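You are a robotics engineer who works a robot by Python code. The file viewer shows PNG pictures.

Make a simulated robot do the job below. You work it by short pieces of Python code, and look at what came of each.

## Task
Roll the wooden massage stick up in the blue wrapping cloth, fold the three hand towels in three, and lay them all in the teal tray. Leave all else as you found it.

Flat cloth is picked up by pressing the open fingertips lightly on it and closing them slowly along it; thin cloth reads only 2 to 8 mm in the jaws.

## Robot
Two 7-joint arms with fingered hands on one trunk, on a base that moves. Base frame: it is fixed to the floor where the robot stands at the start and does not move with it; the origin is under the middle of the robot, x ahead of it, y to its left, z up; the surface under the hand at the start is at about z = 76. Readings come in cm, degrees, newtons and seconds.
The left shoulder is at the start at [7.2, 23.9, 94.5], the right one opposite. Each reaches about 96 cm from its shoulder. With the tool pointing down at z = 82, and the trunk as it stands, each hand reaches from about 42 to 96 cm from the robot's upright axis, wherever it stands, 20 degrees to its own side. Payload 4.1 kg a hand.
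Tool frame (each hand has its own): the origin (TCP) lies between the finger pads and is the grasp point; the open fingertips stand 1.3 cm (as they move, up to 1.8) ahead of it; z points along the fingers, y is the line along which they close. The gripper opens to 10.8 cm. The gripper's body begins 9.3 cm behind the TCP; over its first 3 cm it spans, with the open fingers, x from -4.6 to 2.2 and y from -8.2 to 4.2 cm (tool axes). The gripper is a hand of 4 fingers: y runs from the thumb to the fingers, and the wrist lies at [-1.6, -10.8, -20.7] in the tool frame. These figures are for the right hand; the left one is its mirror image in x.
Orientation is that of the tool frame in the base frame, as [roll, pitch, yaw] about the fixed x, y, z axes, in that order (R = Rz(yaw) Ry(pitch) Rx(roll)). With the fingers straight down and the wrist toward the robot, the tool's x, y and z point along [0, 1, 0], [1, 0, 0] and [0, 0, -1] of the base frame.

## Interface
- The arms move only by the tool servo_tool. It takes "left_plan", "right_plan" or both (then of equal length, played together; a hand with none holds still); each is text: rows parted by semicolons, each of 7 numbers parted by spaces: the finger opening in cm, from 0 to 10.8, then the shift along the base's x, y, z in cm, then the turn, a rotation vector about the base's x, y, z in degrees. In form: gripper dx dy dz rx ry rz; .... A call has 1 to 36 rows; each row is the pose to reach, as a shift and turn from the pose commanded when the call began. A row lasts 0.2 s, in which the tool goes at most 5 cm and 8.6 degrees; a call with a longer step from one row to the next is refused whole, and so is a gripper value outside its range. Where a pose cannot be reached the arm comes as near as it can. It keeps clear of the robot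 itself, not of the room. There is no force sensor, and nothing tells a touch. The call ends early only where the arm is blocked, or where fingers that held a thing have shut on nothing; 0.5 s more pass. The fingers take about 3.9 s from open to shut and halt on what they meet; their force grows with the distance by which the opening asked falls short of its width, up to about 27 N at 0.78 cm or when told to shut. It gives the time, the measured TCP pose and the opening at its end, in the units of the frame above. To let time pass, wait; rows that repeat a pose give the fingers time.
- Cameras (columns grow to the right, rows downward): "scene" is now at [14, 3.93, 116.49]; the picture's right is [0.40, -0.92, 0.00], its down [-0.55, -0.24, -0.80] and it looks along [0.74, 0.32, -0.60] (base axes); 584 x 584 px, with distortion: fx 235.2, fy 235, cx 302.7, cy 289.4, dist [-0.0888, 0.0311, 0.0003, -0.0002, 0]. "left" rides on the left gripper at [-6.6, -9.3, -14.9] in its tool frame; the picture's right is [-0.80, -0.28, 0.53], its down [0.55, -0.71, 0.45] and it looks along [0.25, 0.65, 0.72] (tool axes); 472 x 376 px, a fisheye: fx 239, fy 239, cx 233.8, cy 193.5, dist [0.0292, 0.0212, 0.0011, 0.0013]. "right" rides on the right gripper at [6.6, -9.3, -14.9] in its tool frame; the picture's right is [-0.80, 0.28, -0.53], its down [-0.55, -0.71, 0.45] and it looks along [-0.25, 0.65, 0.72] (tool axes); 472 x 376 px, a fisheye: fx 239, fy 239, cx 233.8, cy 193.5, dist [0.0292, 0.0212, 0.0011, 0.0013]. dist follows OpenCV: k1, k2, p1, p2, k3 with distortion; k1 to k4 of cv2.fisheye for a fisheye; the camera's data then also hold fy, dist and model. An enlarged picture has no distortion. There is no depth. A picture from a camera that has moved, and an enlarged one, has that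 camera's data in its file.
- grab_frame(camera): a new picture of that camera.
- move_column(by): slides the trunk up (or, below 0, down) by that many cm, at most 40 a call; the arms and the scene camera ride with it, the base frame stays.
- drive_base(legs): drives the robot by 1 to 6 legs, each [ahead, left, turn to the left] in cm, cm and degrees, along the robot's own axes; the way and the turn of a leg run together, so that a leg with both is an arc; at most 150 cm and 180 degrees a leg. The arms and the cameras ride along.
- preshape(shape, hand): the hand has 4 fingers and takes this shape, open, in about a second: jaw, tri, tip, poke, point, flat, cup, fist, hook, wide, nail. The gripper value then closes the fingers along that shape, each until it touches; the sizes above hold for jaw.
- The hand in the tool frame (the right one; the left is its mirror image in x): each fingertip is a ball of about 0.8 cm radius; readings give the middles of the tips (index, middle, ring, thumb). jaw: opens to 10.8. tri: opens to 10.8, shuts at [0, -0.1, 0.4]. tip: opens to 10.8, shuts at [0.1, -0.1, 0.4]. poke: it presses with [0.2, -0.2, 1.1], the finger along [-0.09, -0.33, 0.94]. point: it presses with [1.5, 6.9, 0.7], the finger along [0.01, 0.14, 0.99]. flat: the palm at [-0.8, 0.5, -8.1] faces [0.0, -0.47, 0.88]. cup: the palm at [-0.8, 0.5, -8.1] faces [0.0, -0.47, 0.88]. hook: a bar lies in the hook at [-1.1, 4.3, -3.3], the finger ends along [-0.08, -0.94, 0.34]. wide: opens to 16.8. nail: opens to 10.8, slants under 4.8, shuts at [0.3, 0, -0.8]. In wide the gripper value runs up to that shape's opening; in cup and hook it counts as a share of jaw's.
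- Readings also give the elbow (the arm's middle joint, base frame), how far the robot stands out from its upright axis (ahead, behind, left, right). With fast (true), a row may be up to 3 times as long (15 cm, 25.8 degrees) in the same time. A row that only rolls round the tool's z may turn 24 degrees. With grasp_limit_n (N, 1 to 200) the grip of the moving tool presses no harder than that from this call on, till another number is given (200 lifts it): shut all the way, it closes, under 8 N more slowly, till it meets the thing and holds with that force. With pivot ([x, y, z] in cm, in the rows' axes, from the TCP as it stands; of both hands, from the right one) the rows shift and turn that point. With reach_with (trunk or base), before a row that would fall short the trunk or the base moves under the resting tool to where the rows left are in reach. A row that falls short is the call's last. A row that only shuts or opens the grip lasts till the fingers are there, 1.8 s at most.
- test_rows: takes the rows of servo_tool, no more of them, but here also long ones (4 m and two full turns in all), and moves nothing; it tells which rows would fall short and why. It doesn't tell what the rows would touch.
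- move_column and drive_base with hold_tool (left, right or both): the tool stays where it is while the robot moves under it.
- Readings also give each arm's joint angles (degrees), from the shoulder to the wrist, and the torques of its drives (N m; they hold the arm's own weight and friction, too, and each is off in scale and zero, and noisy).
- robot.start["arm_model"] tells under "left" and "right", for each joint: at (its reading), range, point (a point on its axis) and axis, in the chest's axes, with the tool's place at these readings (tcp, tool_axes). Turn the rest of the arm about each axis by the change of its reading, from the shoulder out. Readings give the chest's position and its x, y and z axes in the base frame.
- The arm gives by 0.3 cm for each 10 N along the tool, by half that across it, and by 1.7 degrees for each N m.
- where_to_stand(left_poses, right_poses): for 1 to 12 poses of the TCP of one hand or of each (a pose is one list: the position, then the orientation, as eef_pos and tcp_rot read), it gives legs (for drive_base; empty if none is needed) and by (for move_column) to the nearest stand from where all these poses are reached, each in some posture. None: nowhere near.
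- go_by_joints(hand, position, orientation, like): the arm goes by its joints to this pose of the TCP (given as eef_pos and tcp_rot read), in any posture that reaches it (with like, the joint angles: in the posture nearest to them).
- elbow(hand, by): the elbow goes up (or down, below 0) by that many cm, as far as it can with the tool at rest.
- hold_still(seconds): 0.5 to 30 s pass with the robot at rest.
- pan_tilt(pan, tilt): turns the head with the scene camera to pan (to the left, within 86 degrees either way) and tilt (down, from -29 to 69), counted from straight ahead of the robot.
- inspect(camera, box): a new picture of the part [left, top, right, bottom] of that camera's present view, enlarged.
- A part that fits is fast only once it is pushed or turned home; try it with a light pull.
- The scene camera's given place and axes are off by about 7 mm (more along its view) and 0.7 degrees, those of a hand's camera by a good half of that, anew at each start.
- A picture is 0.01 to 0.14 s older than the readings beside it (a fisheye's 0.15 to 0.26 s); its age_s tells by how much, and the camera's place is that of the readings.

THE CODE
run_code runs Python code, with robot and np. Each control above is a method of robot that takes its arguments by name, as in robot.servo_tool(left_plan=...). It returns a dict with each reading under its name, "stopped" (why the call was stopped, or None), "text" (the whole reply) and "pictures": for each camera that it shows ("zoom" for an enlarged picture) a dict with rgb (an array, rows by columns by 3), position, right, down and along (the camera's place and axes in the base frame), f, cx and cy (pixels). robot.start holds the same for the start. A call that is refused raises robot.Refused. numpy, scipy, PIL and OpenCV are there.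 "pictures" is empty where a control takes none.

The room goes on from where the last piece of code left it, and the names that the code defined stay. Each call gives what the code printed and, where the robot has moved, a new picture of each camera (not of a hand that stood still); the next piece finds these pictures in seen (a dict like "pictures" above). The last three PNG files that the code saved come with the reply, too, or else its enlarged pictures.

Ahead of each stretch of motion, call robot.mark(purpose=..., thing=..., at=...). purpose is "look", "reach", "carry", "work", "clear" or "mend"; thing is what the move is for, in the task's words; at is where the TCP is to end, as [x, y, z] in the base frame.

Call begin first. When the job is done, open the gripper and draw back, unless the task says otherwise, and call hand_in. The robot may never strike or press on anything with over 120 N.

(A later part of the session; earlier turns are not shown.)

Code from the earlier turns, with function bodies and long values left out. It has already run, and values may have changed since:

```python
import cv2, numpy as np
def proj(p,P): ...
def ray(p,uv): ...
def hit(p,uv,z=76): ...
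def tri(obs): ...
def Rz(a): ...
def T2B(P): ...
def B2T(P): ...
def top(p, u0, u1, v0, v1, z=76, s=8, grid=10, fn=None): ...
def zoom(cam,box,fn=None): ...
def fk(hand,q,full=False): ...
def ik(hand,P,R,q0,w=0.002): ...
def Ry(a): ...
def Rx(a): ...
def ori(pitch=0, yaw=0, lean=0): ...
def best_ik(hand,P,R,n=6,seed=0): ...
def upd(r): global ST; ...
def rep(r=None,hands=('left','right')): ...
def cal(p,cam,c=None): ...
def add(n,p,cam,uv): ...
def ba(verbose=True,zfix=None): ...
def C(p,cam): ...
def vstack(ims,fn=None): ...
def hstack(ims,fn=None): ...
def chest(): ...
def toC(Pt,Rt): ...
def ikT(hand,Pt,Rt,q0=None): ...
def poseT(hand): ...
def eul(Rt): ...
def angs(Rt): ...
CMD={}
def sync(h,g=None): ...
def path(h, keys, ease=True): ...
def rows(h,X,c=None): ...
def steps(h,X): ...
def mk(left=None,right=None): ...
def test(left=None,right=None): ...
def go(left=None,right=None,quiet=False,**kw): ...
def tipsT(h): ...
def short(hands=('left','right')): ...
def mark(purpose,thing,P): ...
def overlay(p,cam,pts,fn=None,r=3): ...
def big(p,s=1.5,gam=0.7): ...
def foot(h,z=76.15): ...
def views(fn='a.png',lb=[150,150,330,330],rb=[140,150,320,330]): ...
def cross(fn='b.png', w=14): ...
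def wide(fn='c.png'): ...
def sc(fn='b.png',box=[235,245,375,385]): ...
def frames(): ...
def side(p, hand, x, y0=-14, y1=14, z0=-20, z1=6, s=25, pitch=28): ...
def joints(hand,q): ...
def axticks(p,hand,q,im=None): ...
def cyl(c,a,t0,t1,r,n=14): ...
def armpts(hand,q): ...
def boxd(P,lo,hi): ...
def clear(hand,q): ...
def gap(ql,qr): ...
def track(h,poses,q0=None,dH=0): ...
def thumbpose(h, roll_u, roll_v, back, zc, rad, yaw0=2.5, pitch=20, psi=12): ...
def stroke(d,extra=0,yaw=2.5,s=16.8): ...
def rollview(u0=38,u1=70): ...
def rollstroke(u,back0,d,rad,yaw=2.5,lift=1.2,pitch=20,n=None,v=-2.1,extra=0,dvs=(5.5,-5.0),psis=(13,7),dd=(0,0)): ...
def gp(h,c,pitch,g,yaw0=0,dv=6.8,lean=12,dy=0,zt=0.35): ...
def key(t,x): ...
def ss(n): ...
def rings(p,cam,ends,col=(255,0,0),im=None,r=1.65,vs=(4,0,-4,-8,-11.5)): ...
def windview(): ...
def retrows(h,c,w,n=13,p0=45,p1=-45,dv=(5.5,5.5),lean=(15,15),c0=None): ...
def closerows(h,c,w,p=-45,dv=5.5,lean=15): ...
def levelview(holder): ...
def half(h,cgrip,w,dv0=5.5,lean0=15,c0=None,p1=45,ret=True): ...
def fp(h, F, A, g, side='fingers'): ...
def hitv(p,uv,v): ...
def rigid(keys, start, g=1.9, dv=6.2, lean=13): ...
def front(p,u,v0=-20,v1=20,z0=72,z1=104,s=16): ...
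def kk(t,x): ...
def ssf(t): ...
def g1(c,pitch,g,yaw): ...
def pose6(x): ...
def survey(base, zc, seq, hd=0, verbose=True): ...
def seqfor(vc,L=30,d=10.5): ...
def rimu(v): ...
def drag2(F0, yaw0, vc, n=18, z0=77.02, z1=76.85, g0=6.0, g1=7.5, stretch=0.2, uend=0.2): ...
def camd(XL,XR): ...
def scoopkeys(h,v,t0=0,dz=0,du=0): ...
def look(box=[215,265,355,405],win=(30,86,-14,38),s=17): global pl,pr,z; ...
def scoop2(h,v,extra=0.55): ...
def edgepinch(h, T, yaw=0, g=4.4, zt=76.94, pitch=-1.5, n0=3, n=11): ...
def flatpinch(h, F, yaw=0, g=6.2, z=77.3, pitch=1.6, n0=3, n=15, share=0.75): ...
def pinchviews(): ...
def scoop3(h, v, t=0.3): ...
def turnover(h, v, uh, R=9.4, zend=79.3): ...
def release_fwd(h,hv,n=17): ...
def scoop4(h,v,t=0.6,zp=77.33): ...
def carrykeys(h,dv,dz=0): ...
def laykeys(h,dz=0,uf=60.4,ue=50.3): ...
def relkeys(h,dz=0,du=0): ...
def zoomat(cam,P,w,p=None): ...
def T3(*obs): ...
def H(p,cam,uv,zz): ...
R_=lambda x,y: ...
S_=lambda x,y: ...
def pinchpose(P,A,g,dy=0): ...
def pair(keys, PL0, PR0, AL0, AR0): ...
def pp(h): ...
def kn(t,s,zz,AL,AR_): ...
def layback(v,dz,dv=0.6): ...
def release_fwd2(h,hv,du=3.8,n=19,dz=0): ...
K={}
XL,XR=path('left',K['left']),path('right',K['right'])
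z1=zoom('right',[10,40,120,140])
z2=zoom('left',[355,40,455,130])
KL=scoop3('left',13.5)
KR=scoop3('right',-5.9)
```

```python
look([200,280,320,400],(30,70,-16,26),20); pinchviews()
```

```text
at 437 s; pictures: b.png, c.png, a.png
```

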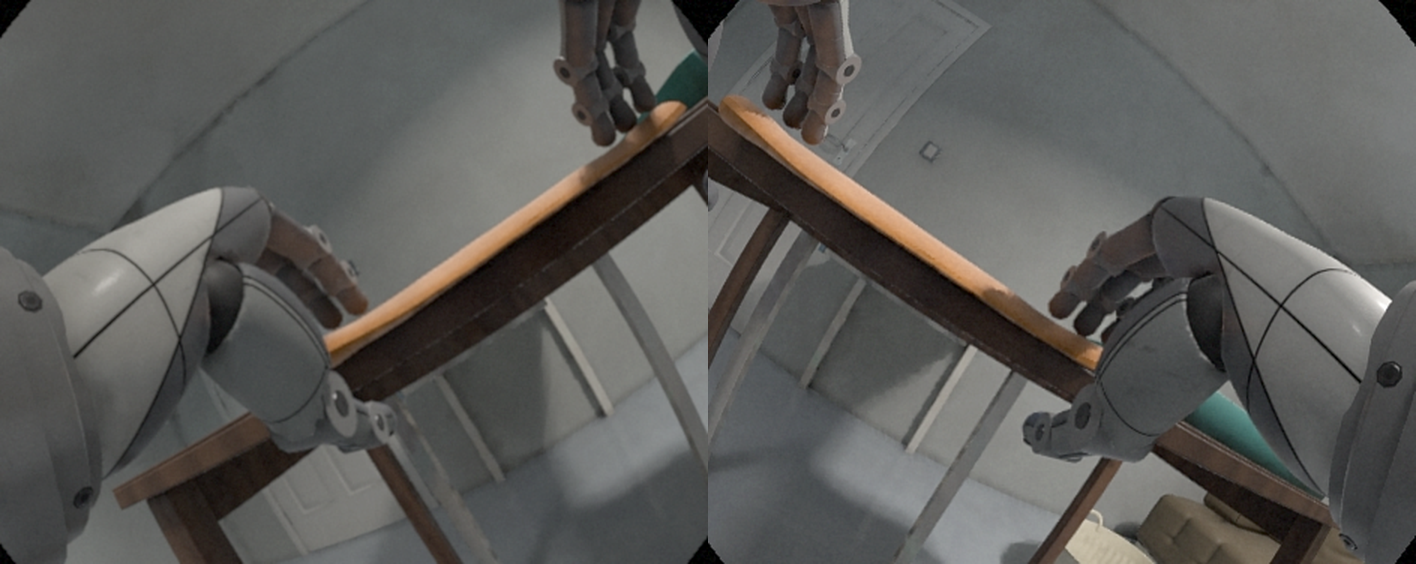

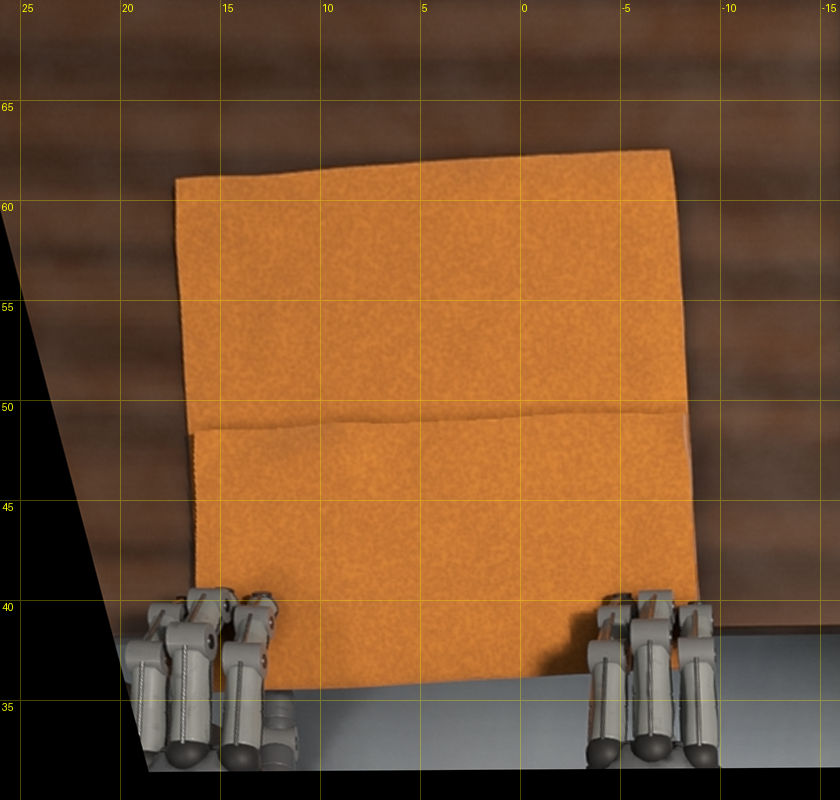

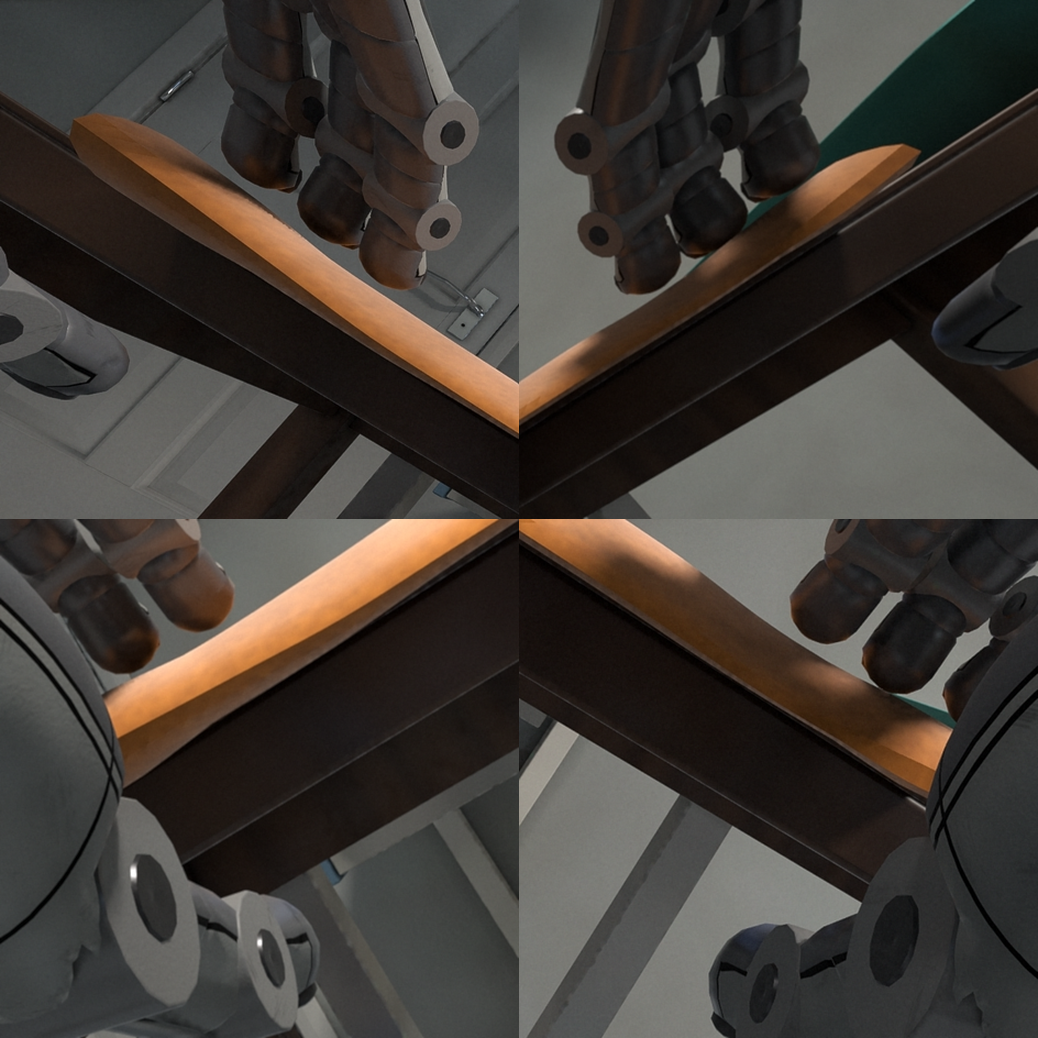

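```python
sync('left',5.3); sync('right',5.3); print(CMD)
def scoop3b(h,v,p,t=0.3):
    ue=rimu(v); A=[p,0,0]
    return [kk(3,fp(h,[ue-1.05,v,73.4],A,3.7+t,'thumb')),kk(6,fp(h,[ue-1.15,v,75.0],A,2.1+t,'thumb')),kk(11,fp(h,[ue-1.3,v,75.95],A,0,'thumb'))]
for p in (58,56):
    KL=scoop3b('left',13.5,60); KR=scoop3b('right',-5.9,p)
    test(KL,KR)
```

```text
{'left': array([37.13, 13.4 , 75.27, 61.9 , -0.1 ,  0.2 ,  5.3 ]), 'right': array([36.79, -5.93, 75.15, 57.9 ,  0.1 , -0.2 ,  5.3 ])}
rows 11 {'left': (np.float64(0.72), np.float64(0.86)), 'right': (np.float64(1.03), np.float64(0.11))}
every row is in reach
left fingertips at the last pose, as now bent (base frame): [[32.5, 25.6, 79.3], [32.1, 27.4, 79.7], [31.1, 28.9, 79.8], [29.1, 25.5, 73.8]]
right fingertips at the last pose, as now bent (base frame): [[39.1, 9.2, 79.6], [39.8, 7.4, 79.5], [40.0, 5.6, 79.6], [36.0, 6.8, 73.7]]
rows 11 {'left': (np.float64(0.72), np.float64(0.86)), 'right': (np.float64(1.06), np.float64(0.86))}
every row is in reach
left fingertips at the last pose, as now bent (base frame): [[32.5, 25.6, 79.3], [32.1, 27.4, 79.7], [31.1, 28.9, 79.8], [29.1, 25.5, 73.8]]
right fingertips at the last pose, as now bent (base frame): [[39.2, 9.2, 79.5], [39.9, 7.4, 79.5], [40.1, 5.6, 79.5], [35.9, 6.7, 73.7]]
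at 437 s; pictures: scene
```

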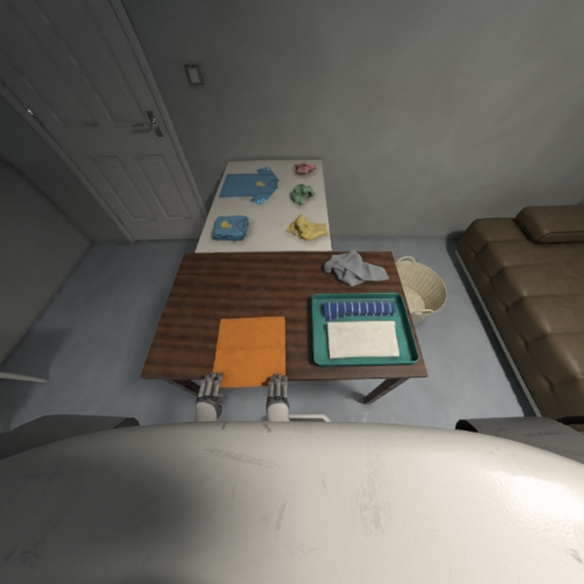

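```python
def okrows(left=None,right=None):
    P=mk(left,right); n=len(next(iter(P.values())))
    idx=np.unique(np.linspace(0,n-1,min(n,36)).round().astype(int))
    t=robot.test_rows(**{h+'_plan':rows(h,x[idx]) for h,x in P.items()})['text']
    st={h:steps(h,x) for h,x in P.items()}
    ok='every row is in reach' in t and all(s[0]<4.95 and s[1]<8.55 for s in st.values())
    if not ok: print('NOT OK',st,t[:600])
    return ok
KL=scoop3b('left',13.5,60); KR=scoop3b('right',-5.9,58)
if okrows(KL,KR):
    mark('reach','orange hand towel',KR[-1][1])
    go(KL,KR,grasp_limit_n=10)
```

```text
t 441.1 left P [37.42 13.47 76.97] A [60.5 -0.  -0.2] err [ 0.04 -0.03  0.19] w 0.0 cmd 0.0 q [  -4   39  -80   63 -100  -91  157] tq [-2.27  8.63  0.15  1.92  0.34  0.56 -0.02]
     tool tips [[-1.06, 0.64, 0.63], [0.96, 0.73, 0.65], [2.73, 0.2, 0.04], [0.0, -1.2, 0.37]] tip z [76.42 76.48 76.31 74.94]
t 441.1 right P [37.65 -5.85 76.9 ] A [58.  -0.   0.3] err [-0.03  0.05  0.12] w 0.4 cmd 0.0 q [  3  -4 -97  40 -85 -96 137] tq [ 0.67 -6.77  0.3   4.87  0.    0.31  0.04]
     tool tips [[0.93, 0.95, 0.51], [-0.92, 0.93, 0.49], [-2.79, 0.39, 0.14], [0.04, -1.06, 0.22]] tip z [76.64 76.62 76.34 75.08]
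at 441 s; pictures: scene, right, left
```

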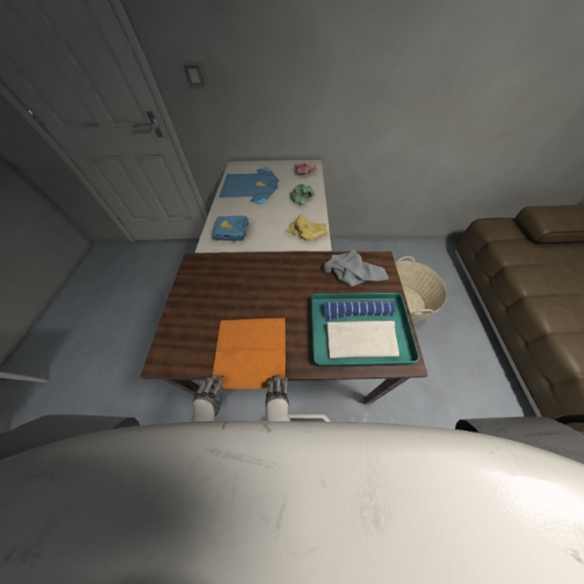

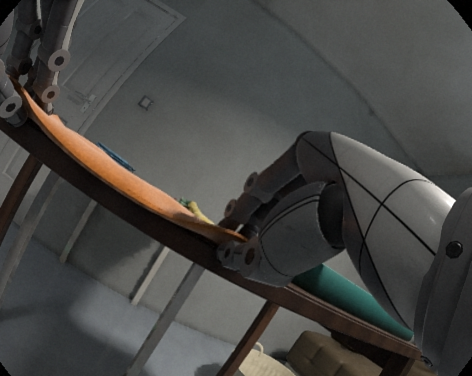

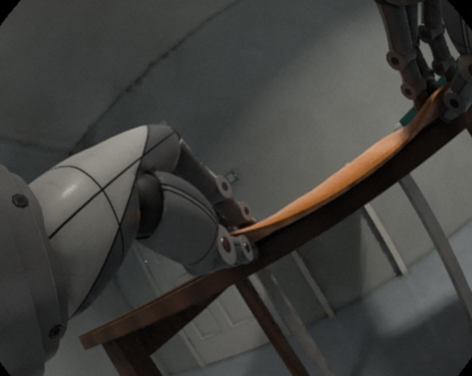

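```python
look([200,280,320,400],(30,70,-16,26),20); pinchviews()
```

```text
at 441 s; pictures: b.png, c.png, a.png
```

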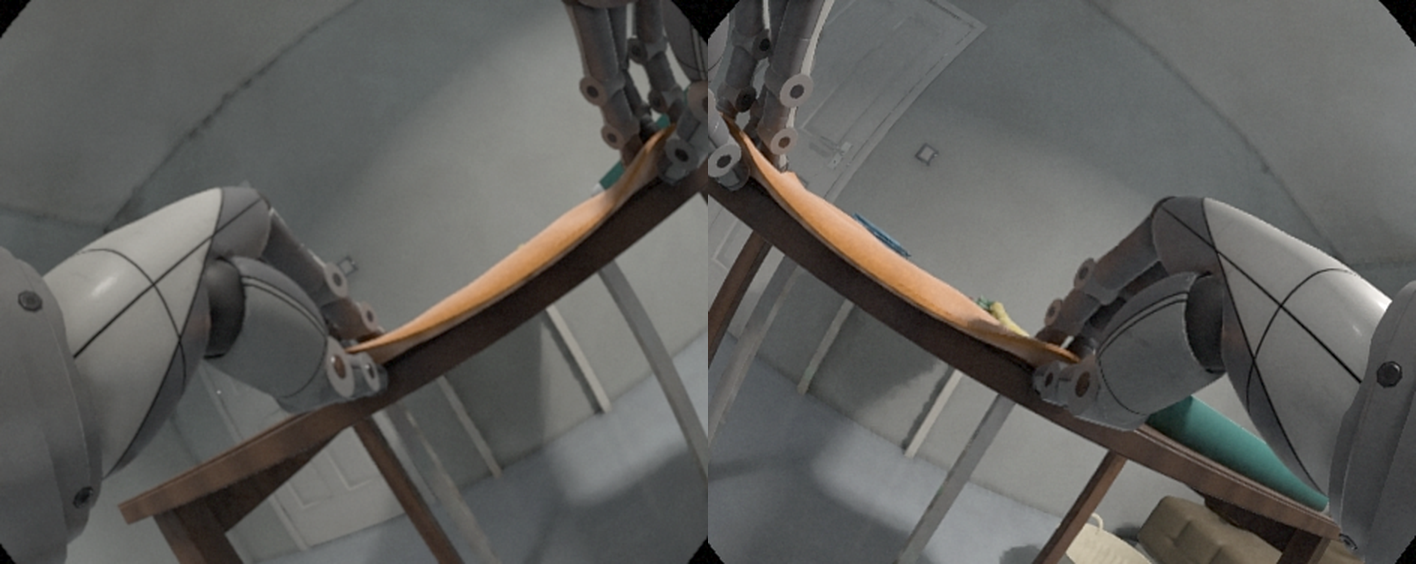

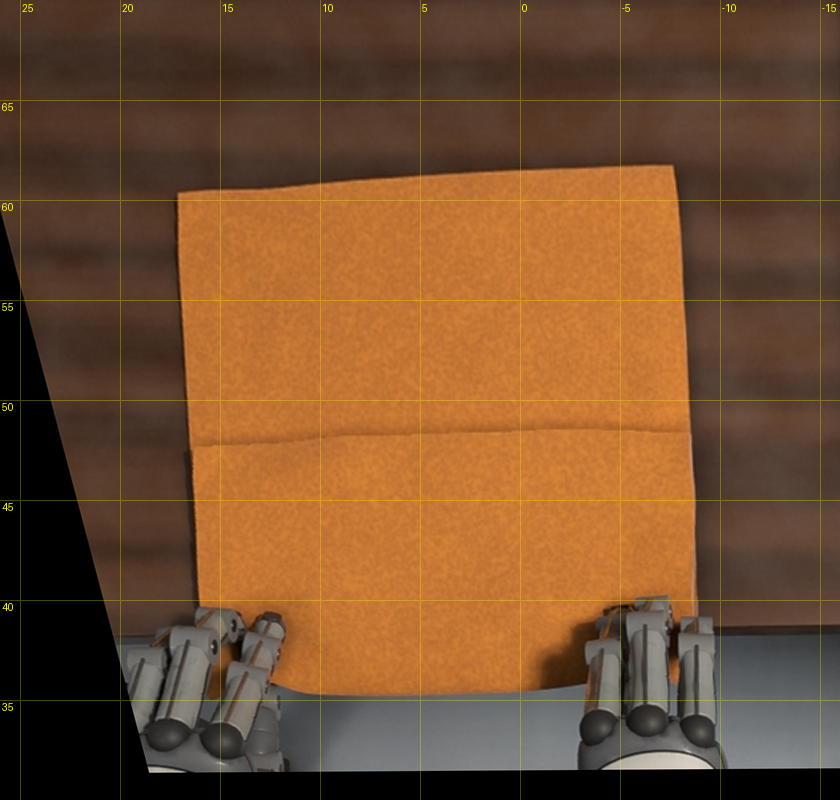

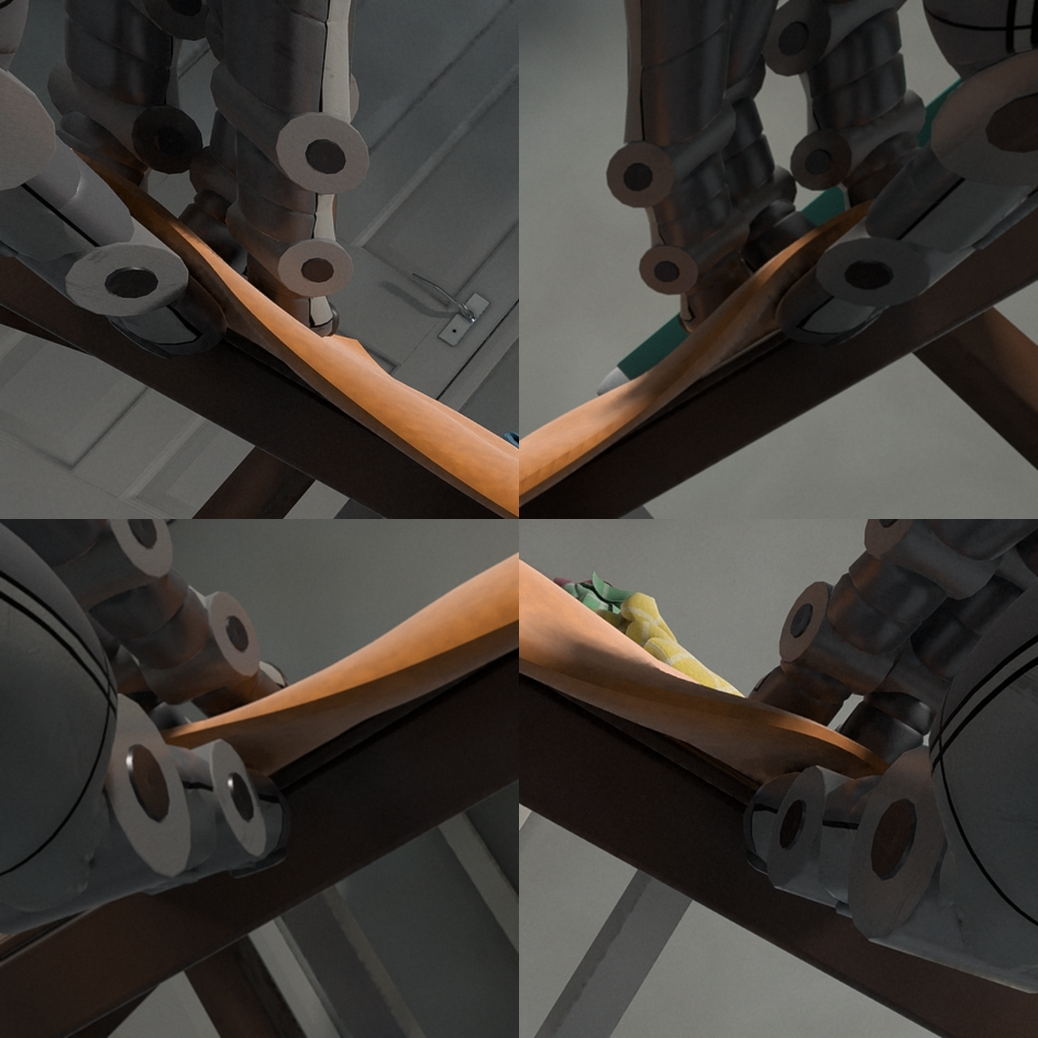

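```python
K={}
for h,v in (('left',13.7),('right',-5.8)):
    c=CMD[h]
    K[h]=[(3,[c[0]+0.3,c[1],81.0],[50,0,0],0),(8,[41.3,v,88.8],[20,0,0],0)]
if okrows(K['left'],K['right']):
    mark('work','orange hand towel',K['right'][-1][1])
    go(K['left'],K['right'])
```

```text
t 443.3 left P [41.45 13.69 88.82] A [20.2  0.1 -0.3] err [ 0.15 -0.01  0.02] w 0.0 cmd 0.0 q [  0  66 -78 122 -53 -64 114] tq [ 2.82 11.71  2.91  6.84 -1.41 -0.2   0.04]
     tool tips [[-0.96, 0.39, 0.51], [1.0, 0.55, 0.6], [2.77, 0.12, 0.0], [0.04, -1.36, 0.4]] tip z [87.68 87.64 88.05 87.17]
t 443.3 right P [41.38 -5.68 88.82] A [20.2 -0.   0.1] err [0.08 0.12 0.02] w 0.12 cmd 0.0 q [  2   6 -81 100 -54 -85  82] tq [ 4.28 -6.48  1.36  9.04 -1.47  0.07  0.05]
     tool tips [[0.89, 0.82, 0.31], [-0.97, 0.74, 0.5], [-2.83, 0.17, 0.13], [0.1, -0.96, 0.33]] tip z [88.01 87.8  87.95 87.38]
at 443 s; pictures: scene, right, left
```

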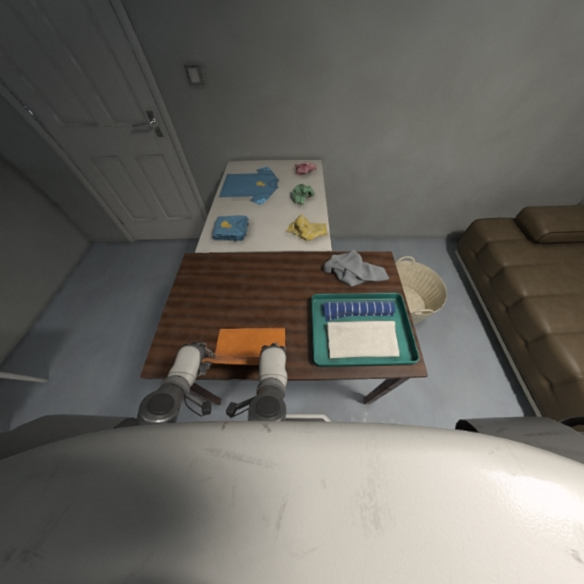

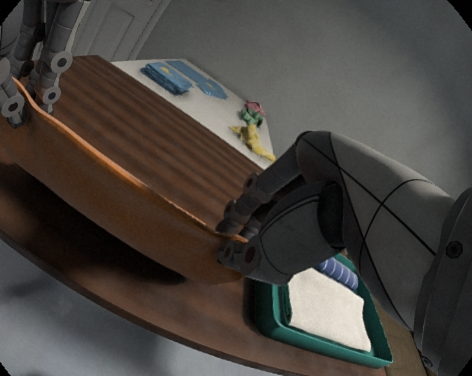

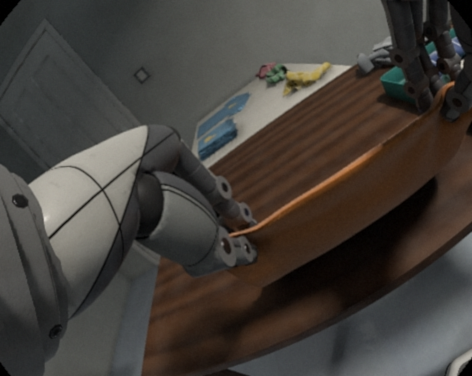

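```python
look([200,280,320,400],(30,70,-16,26),20)
```

```text
at 444 s; pictures: b.png, c.png
```

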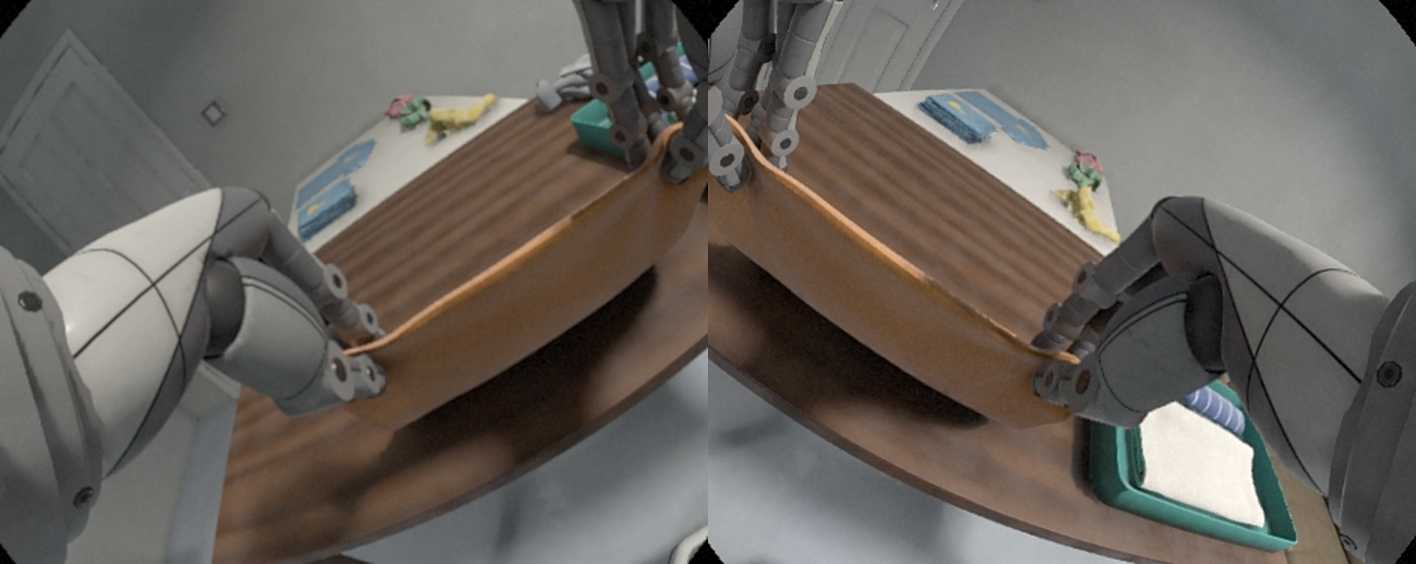

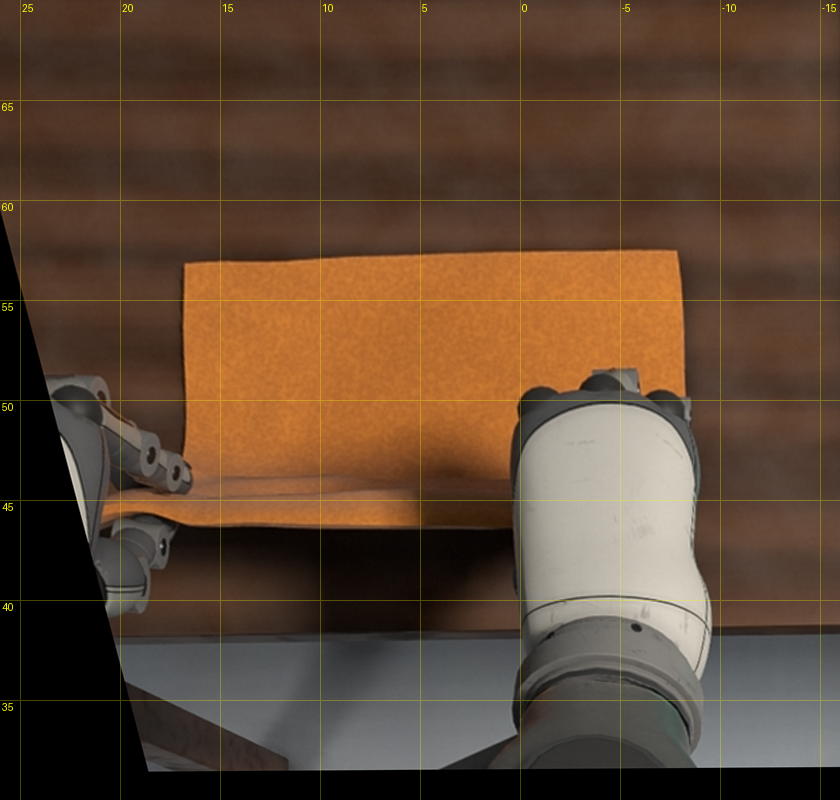

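```python
KL=turnover('left',14.2,56.9-12.5); KR=turnover('right',-5.25,57.45-12.4)
XL,XR=path('left',KL),path('right',KR)
print(camd(XL,XR), XR[:,:4].round(1))
if okrows(XL,XR):
    mark('work','orange hand towel',KR[-1][1])
    go(XL,XR)
```

```text
[6.3 6.3 6.3 6.3 6.3 6.3 6.3 6.3 6.3 6.3 6.3 6.3 6.3] [[ 42.   -5.8  88.   17.8]
 [ 43.2  -5.7  87.1  14. ]
 [ 44.5  -5.6  86.8   9.4]
 [ 46.1  -5.5  86.6   4. ]
 [ 47.5  -5.4  86.2  -1.3]
 [ 49.   -5.4  85.6  -6.8]
 [ 50.3  -5.3  84.9 -12. ]
 [ 51.4  -5.3  84.  -17.2]
 [ 52.4  -5.3  82.8 -22.1]
 [ 53.   -5.2  81.7 -26. ]
 [ 53.5  -5.2  80.7 -29.1]
 [ 53.8  -5.2  79.8 -31.7]
 [ 54.   -5.2  79.3 -33. ]]
t 447.2 left P [53.4  14.17 79.3 ] A [-32.9   0.2  -0.2] err [ 0.1  -0.03  0.  ] w 0.0 cmd 0.0 q [ 42  56 -88 102  48 -54  70] tq [15.89 11.09  6.03  3.44 -1.07  0.18  0.01]
     tool tips [[-0.96, 0.39, 0.51], [1.03, 0.54, 0.59], [2.77, 0.12, 0.0], [-0.04, -1.44, 0.47]] tip z [77.86 77.71 78.43 78.89]
t 447.2 right P [54.   -5.15 79.3 ] A [-33.   -0.1  -0.3] err [0.05 0.1  0.  ] w 0.0 cmd 0.0 q [ 30  -1 -59  74  21 -87  65] tq [15.08 -5.01  4.38  8.15 -1.1   0.12  0.12]
     tool tips [[0.81, 0.53, 0.48], [-0.97, 0.49, 0.49], [-2.7, 0.02, 0.15], [0.01, -1.21, 0.44]] tip z [77.8  77.83 78.38 78.79]
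at 447 s; pictures: scene, right, left
```

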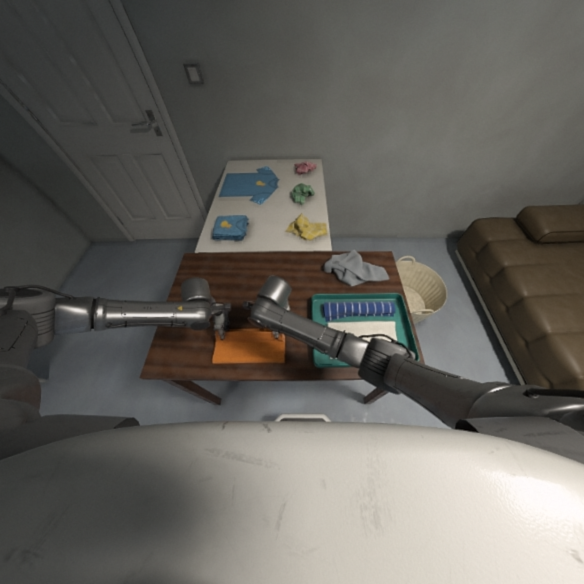

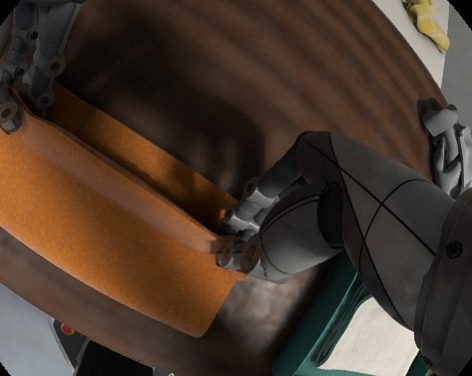

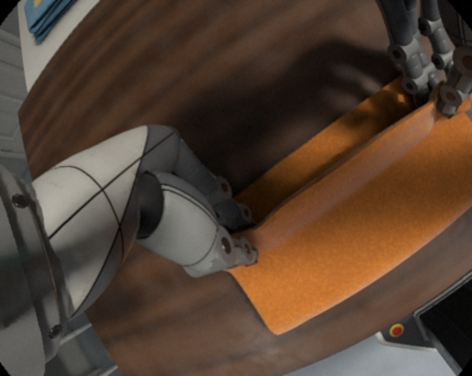

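```python
look([200,280,320,400],(30,70,-16,26),20); pinchviews()
```

```text
at 447 s; pictures: b.png, c.png, a.png
```

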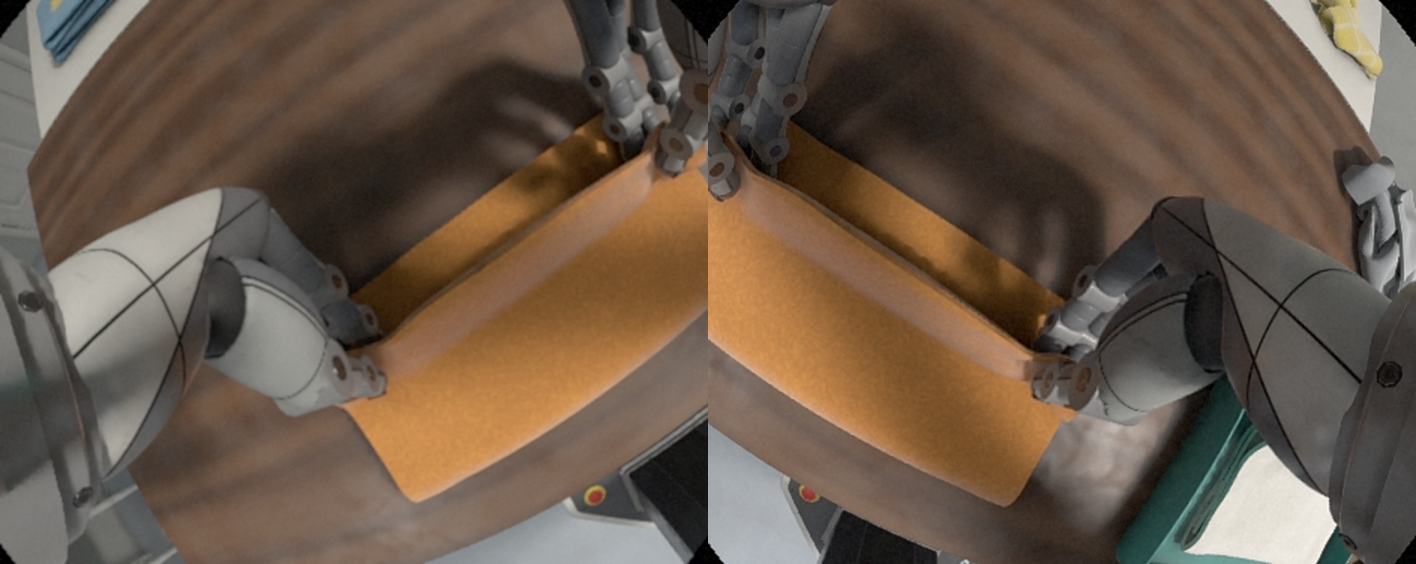

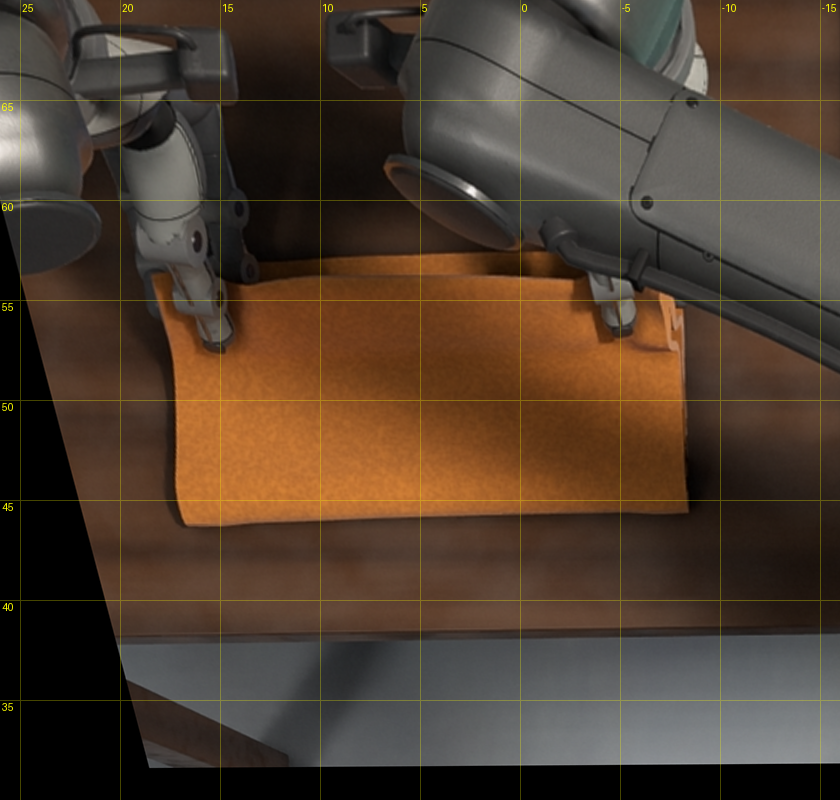

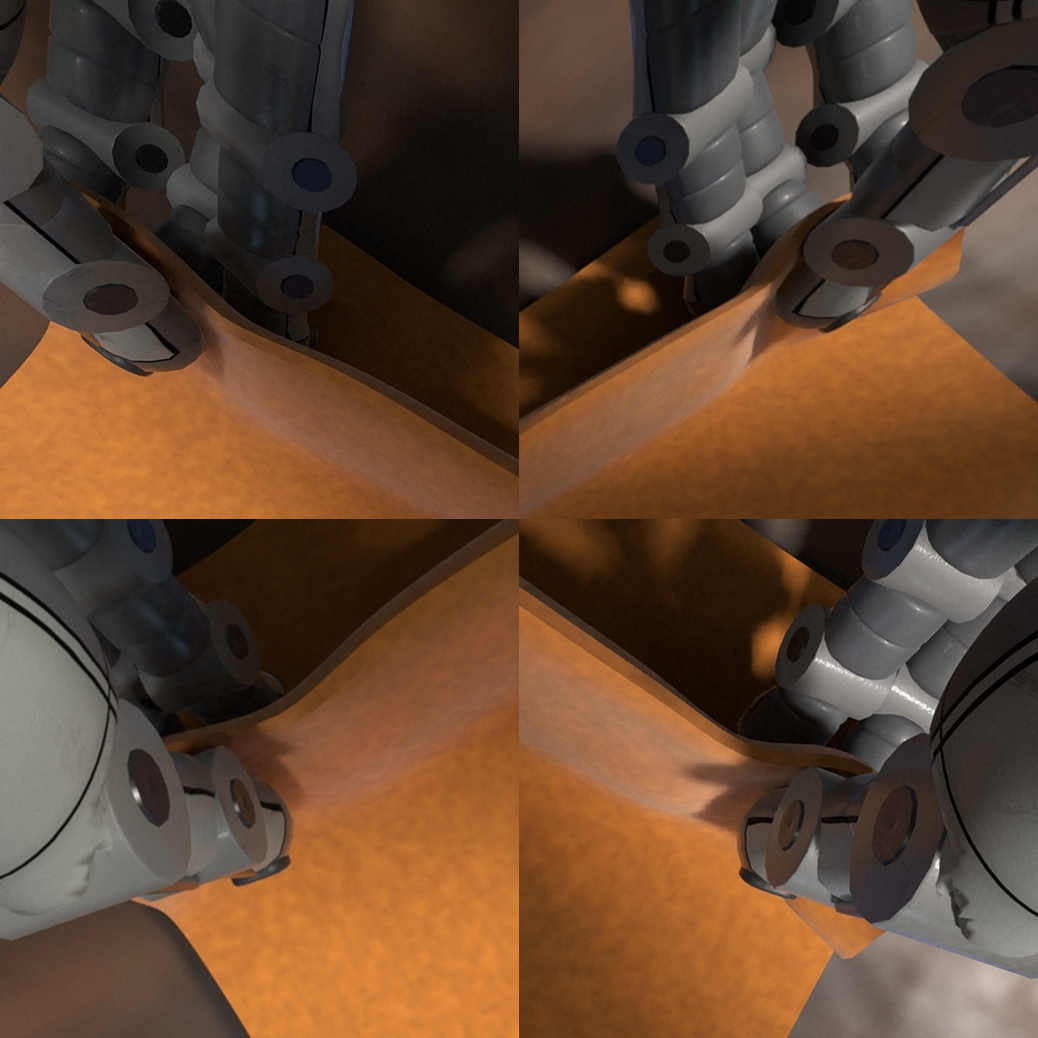

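```python
hvL=fp('left',[47.8,13.9,83],[2,0.6,0],7.6); hvR=fp('right',[48.3,-5.5,83],[2,0.6,0],7.6)
KL=release_fwd2('left',hvL,du=4.0,n=18); KR=release_fwd2('right',hvR,du=4.0,n=18)
XL,XR=path('left',KL),path('right',KR)
print(camd(XL,XR))
if okrows(XL,XR):
    mark('clear','orange hand towel',hvR[:3])
    go(XL,XR)
```

```text
[6.3 6.3 6.3 6.3 6.3 6.3 6.3 6.3 6.3 6.3 6.3 6.3 6.3 6.2 6.2 6.2 6.2 6.2]
t 451.9 left P [43.3  13.87 83.2 ] A [2.  0.6 0. ] err [ 0.11  0.02 -0.03] w 7.71 cmd 7.6 q [  9  64 -80 120 -25 -59 102] tq [ 6.79 11.78  3.75  6.79 -1.42  0.13  0.04]
     tool tips [[-0.86, 4.53, 0.36], [1.09, 4.46, 0.35], [2.85, 4.6, 0.01], [0.56, -4.49, 0.28]] tip z [82.2  82.21 82.55 81.96]
t 451.9 right P [43.71 -5.52 83.16] A [2.  0.1 0. ] err [ 0.02  0.03 -0.07] w 7.63 cmd 7.6 q [ 14   8 -82  98 -24 -89  86] tq [ 9.61 -6.12  3.69  8.01 -1.45  0.27  0.09]
     tool tips [[0.91, 4.49, 0.4], [-0.92, 4.5, 0.32], [-2.82, 4.45, 0.07], [-0.49, -4.41, 0.33]] tip z [82.12 82.2  82.45 81.88]
at 452 s; pictures: scene, right, left
```

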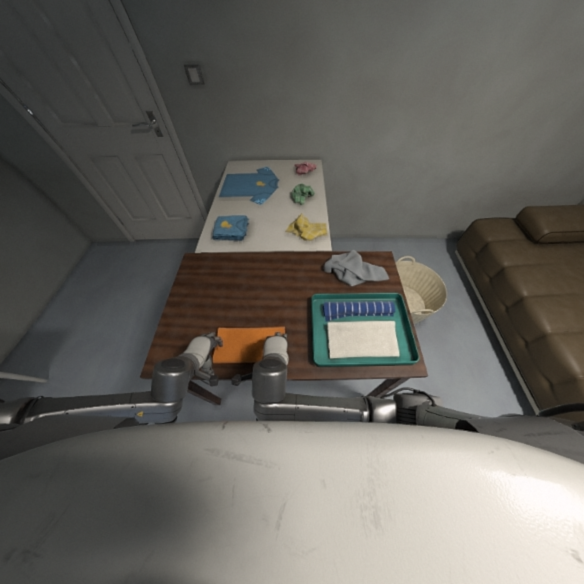

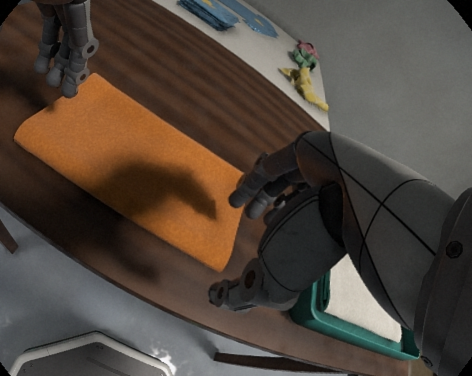

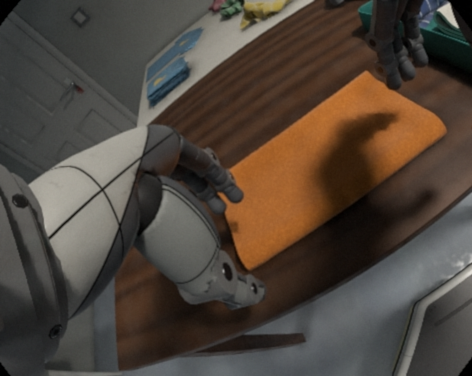

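```python
look([200,280,320,400],(30,70,-16,26),20)
```

```text
at 452 s; pictures: b.png, c.png
```

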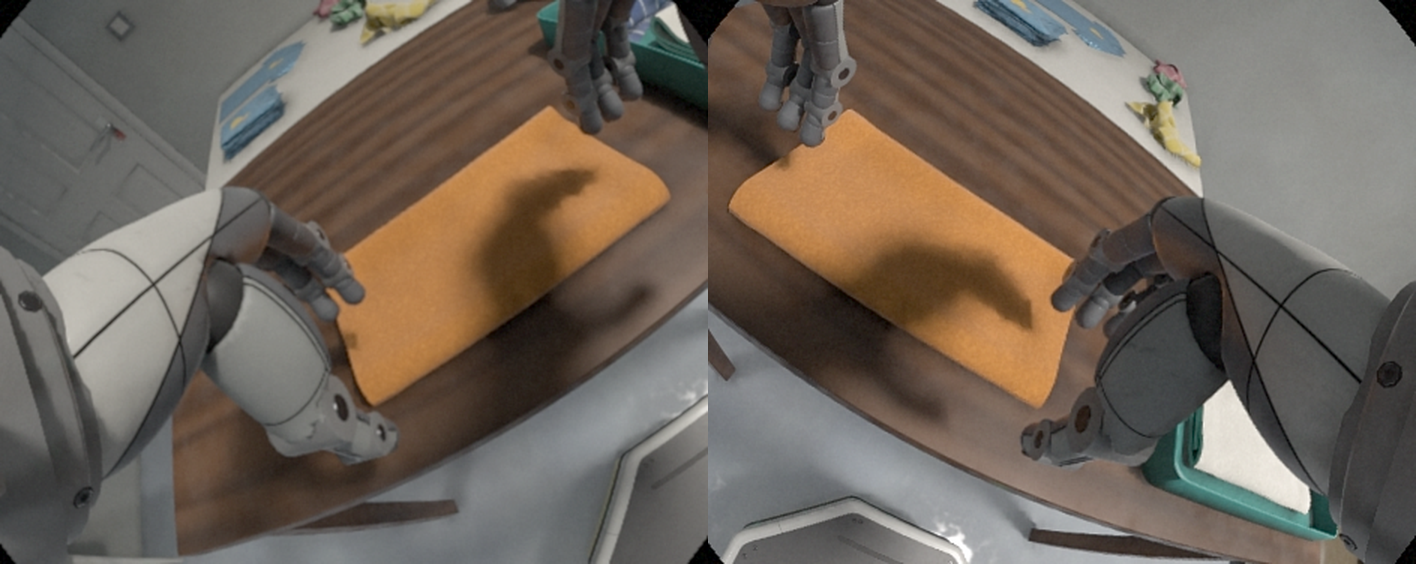

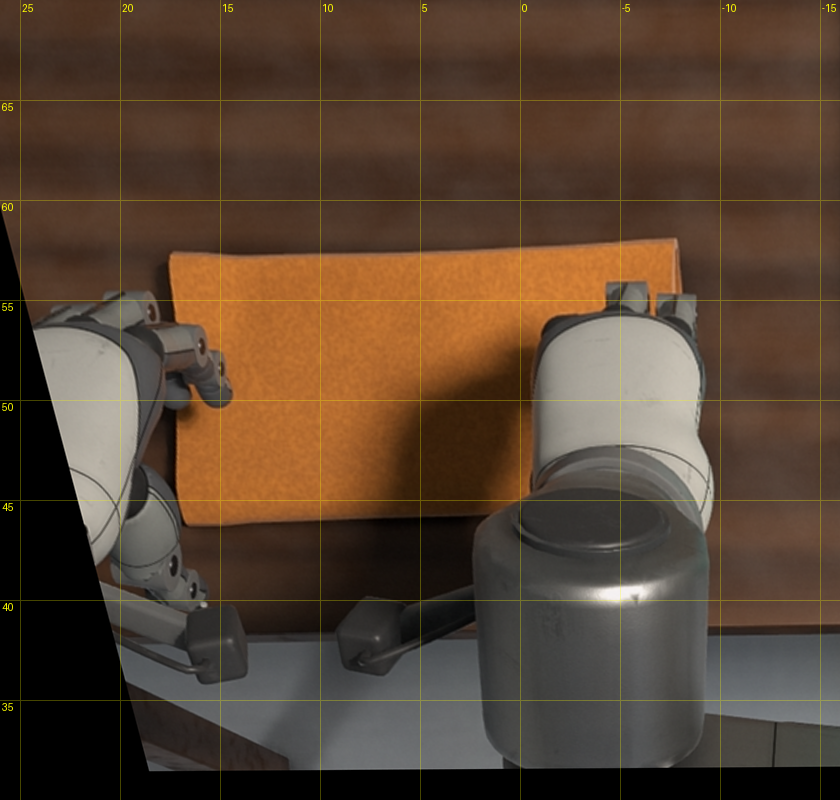

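```python
F0={'left':(47.6,13.9),'right':(48.15,-5.5)}; yaw0={'left':0.6,'right':0.6}
D=drag2(F0,yaw0,-1.0,n=13,z0=77.6,z1=77.33,g0=8,g1=7.5,stretch=0,uend=0.1)
X={}
for h in D:
    x=fp(h,[*F0[h],77.6],[0,yaw0[h],0],8.0)
    X[h]=np.vstack([path(h,[kk(3,x+[0,0,0.8,0,0,0,0]),kk(5,x)]),D[h]])
print(camd(X['left'],X['right']))
XX={h:np.vstack([X[h]]) for h in X}
if okrows(X['left'],X['right']):
    mark('reach','orange hand towel',X['right'][4,:3]); go(X['left'][:5],X['right'][:5])
    mark('work','orange hand towel',X['right'][-1,:3]); go(X['left'][5:],X['right'][5:])
```

```text
[6.2 6.2 6.2 6.2 6.2 6.2 6.2 6.2 6.2 6.2 6.2 6.2 6.2 6.2 6.2 6.2 6.2 6.2]
t 453.3 left P [42.86 13.82 78.1 ] A [ 0.4  0.6 -0.1] err [ 0.06 -0.03  0.11] w 8.17 cmd 8.0 q [  9  60 -81 111 -26 -54 104] tq [ 4.46 10.52  2.99  5.15 -0.72  0.23  0.06]
     tool tips [[-0.87, 4.78, 0.44], [1.05, 4.74, 0.34], [2.82, 4.87, -0.02], [0.52, -4.69, 0.23]] tip z [76.89 76.99 77.35 77.04]
t 453.3 right P [43.34 -5.49 78.12] A [ 0.6  0.2 -0.1] err [-0.01  0.06  0.13] w 8.27 cmd 8.0 q [ 14   7 -83  90 -24 -83  90] tq [ 7.62 -4.87  2.55  7.04 -0.81  0.01  0.06]
     tool tips [[0.87, 4.73, 0.33], [-1.06, 4.82, 0.45], [-2.81, 4.83, 0.1], [-0.52, -4.9, 0.3]] tip z [77.04 76.92 77.28 76.97]
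t 456.4 left P [34.98  8.69 74.96] A [38.6  0.1 -0.2] err [ 0.11 -0.01  0.12] w 7.7 cmd 7.5 q [ -7  42 -80  82 -88 -73 140] tq [-3.15  6.75 -0.71  3.58 -0.05  0.6   0.03]
     tool tips [[-0.87, 4.78, 0.44], [0.98, 4.78, 0.44], [2.78, 4.61, 0.0], [0.48, -4.49, 0.3]] tip z [76.8  76.79 77.03 71.12]
t 456.4 right P [ 35.12 -10.6   74.98] A [38.3 -0.1  0.1] err [-0.02  0.1   0.14] w 7.61 cmd 7.5 q [   5    9 -101   67  -69  -90  125] tq [ 1.66 -3.61  1.15  5.5  -0.36 -0.21  0.08]
     tool tips [[0.87, 4.73, 0.33], [-0.95, 4.97, 0.37], [-2.74, 4.48, 0.04], [-0.47, -4.29, 0.24]] tip z [76.85 76.97 76.92 71.33]
at 456 s; pictures: scene, right, left
```

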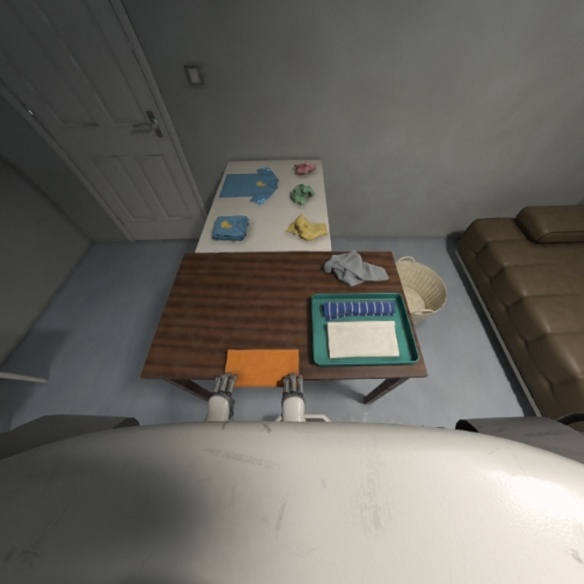

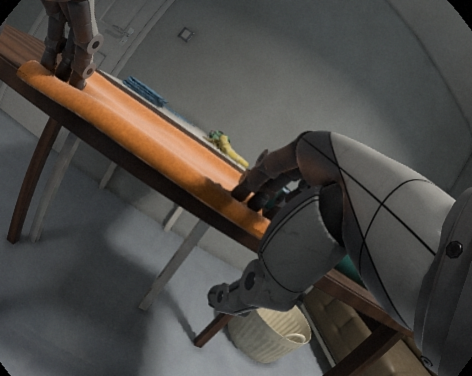

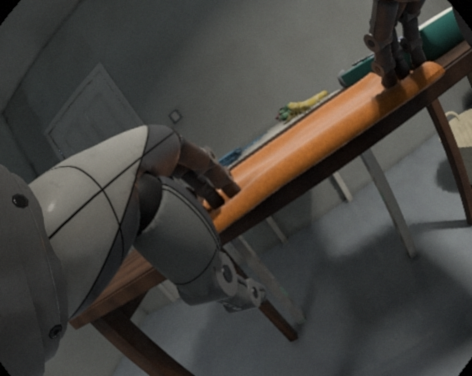

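```python
look([210,290,330,410],(30,70,-20,22),20); z1=zoom('right',[10,40,120,140]); z2=zoom('left',[355,40,455,130]); hstack([big(z1,1.3,.8),big(z2,1.3,.8)],'a.png')
KL=scoop4('left',CMD['left'][1]); KR=scoop4('right',CMD['right'][1]); print(okrows(KL,KR))
```

```text
True
at 456 s; pictures: scene, b.png, c.png, a.png
```

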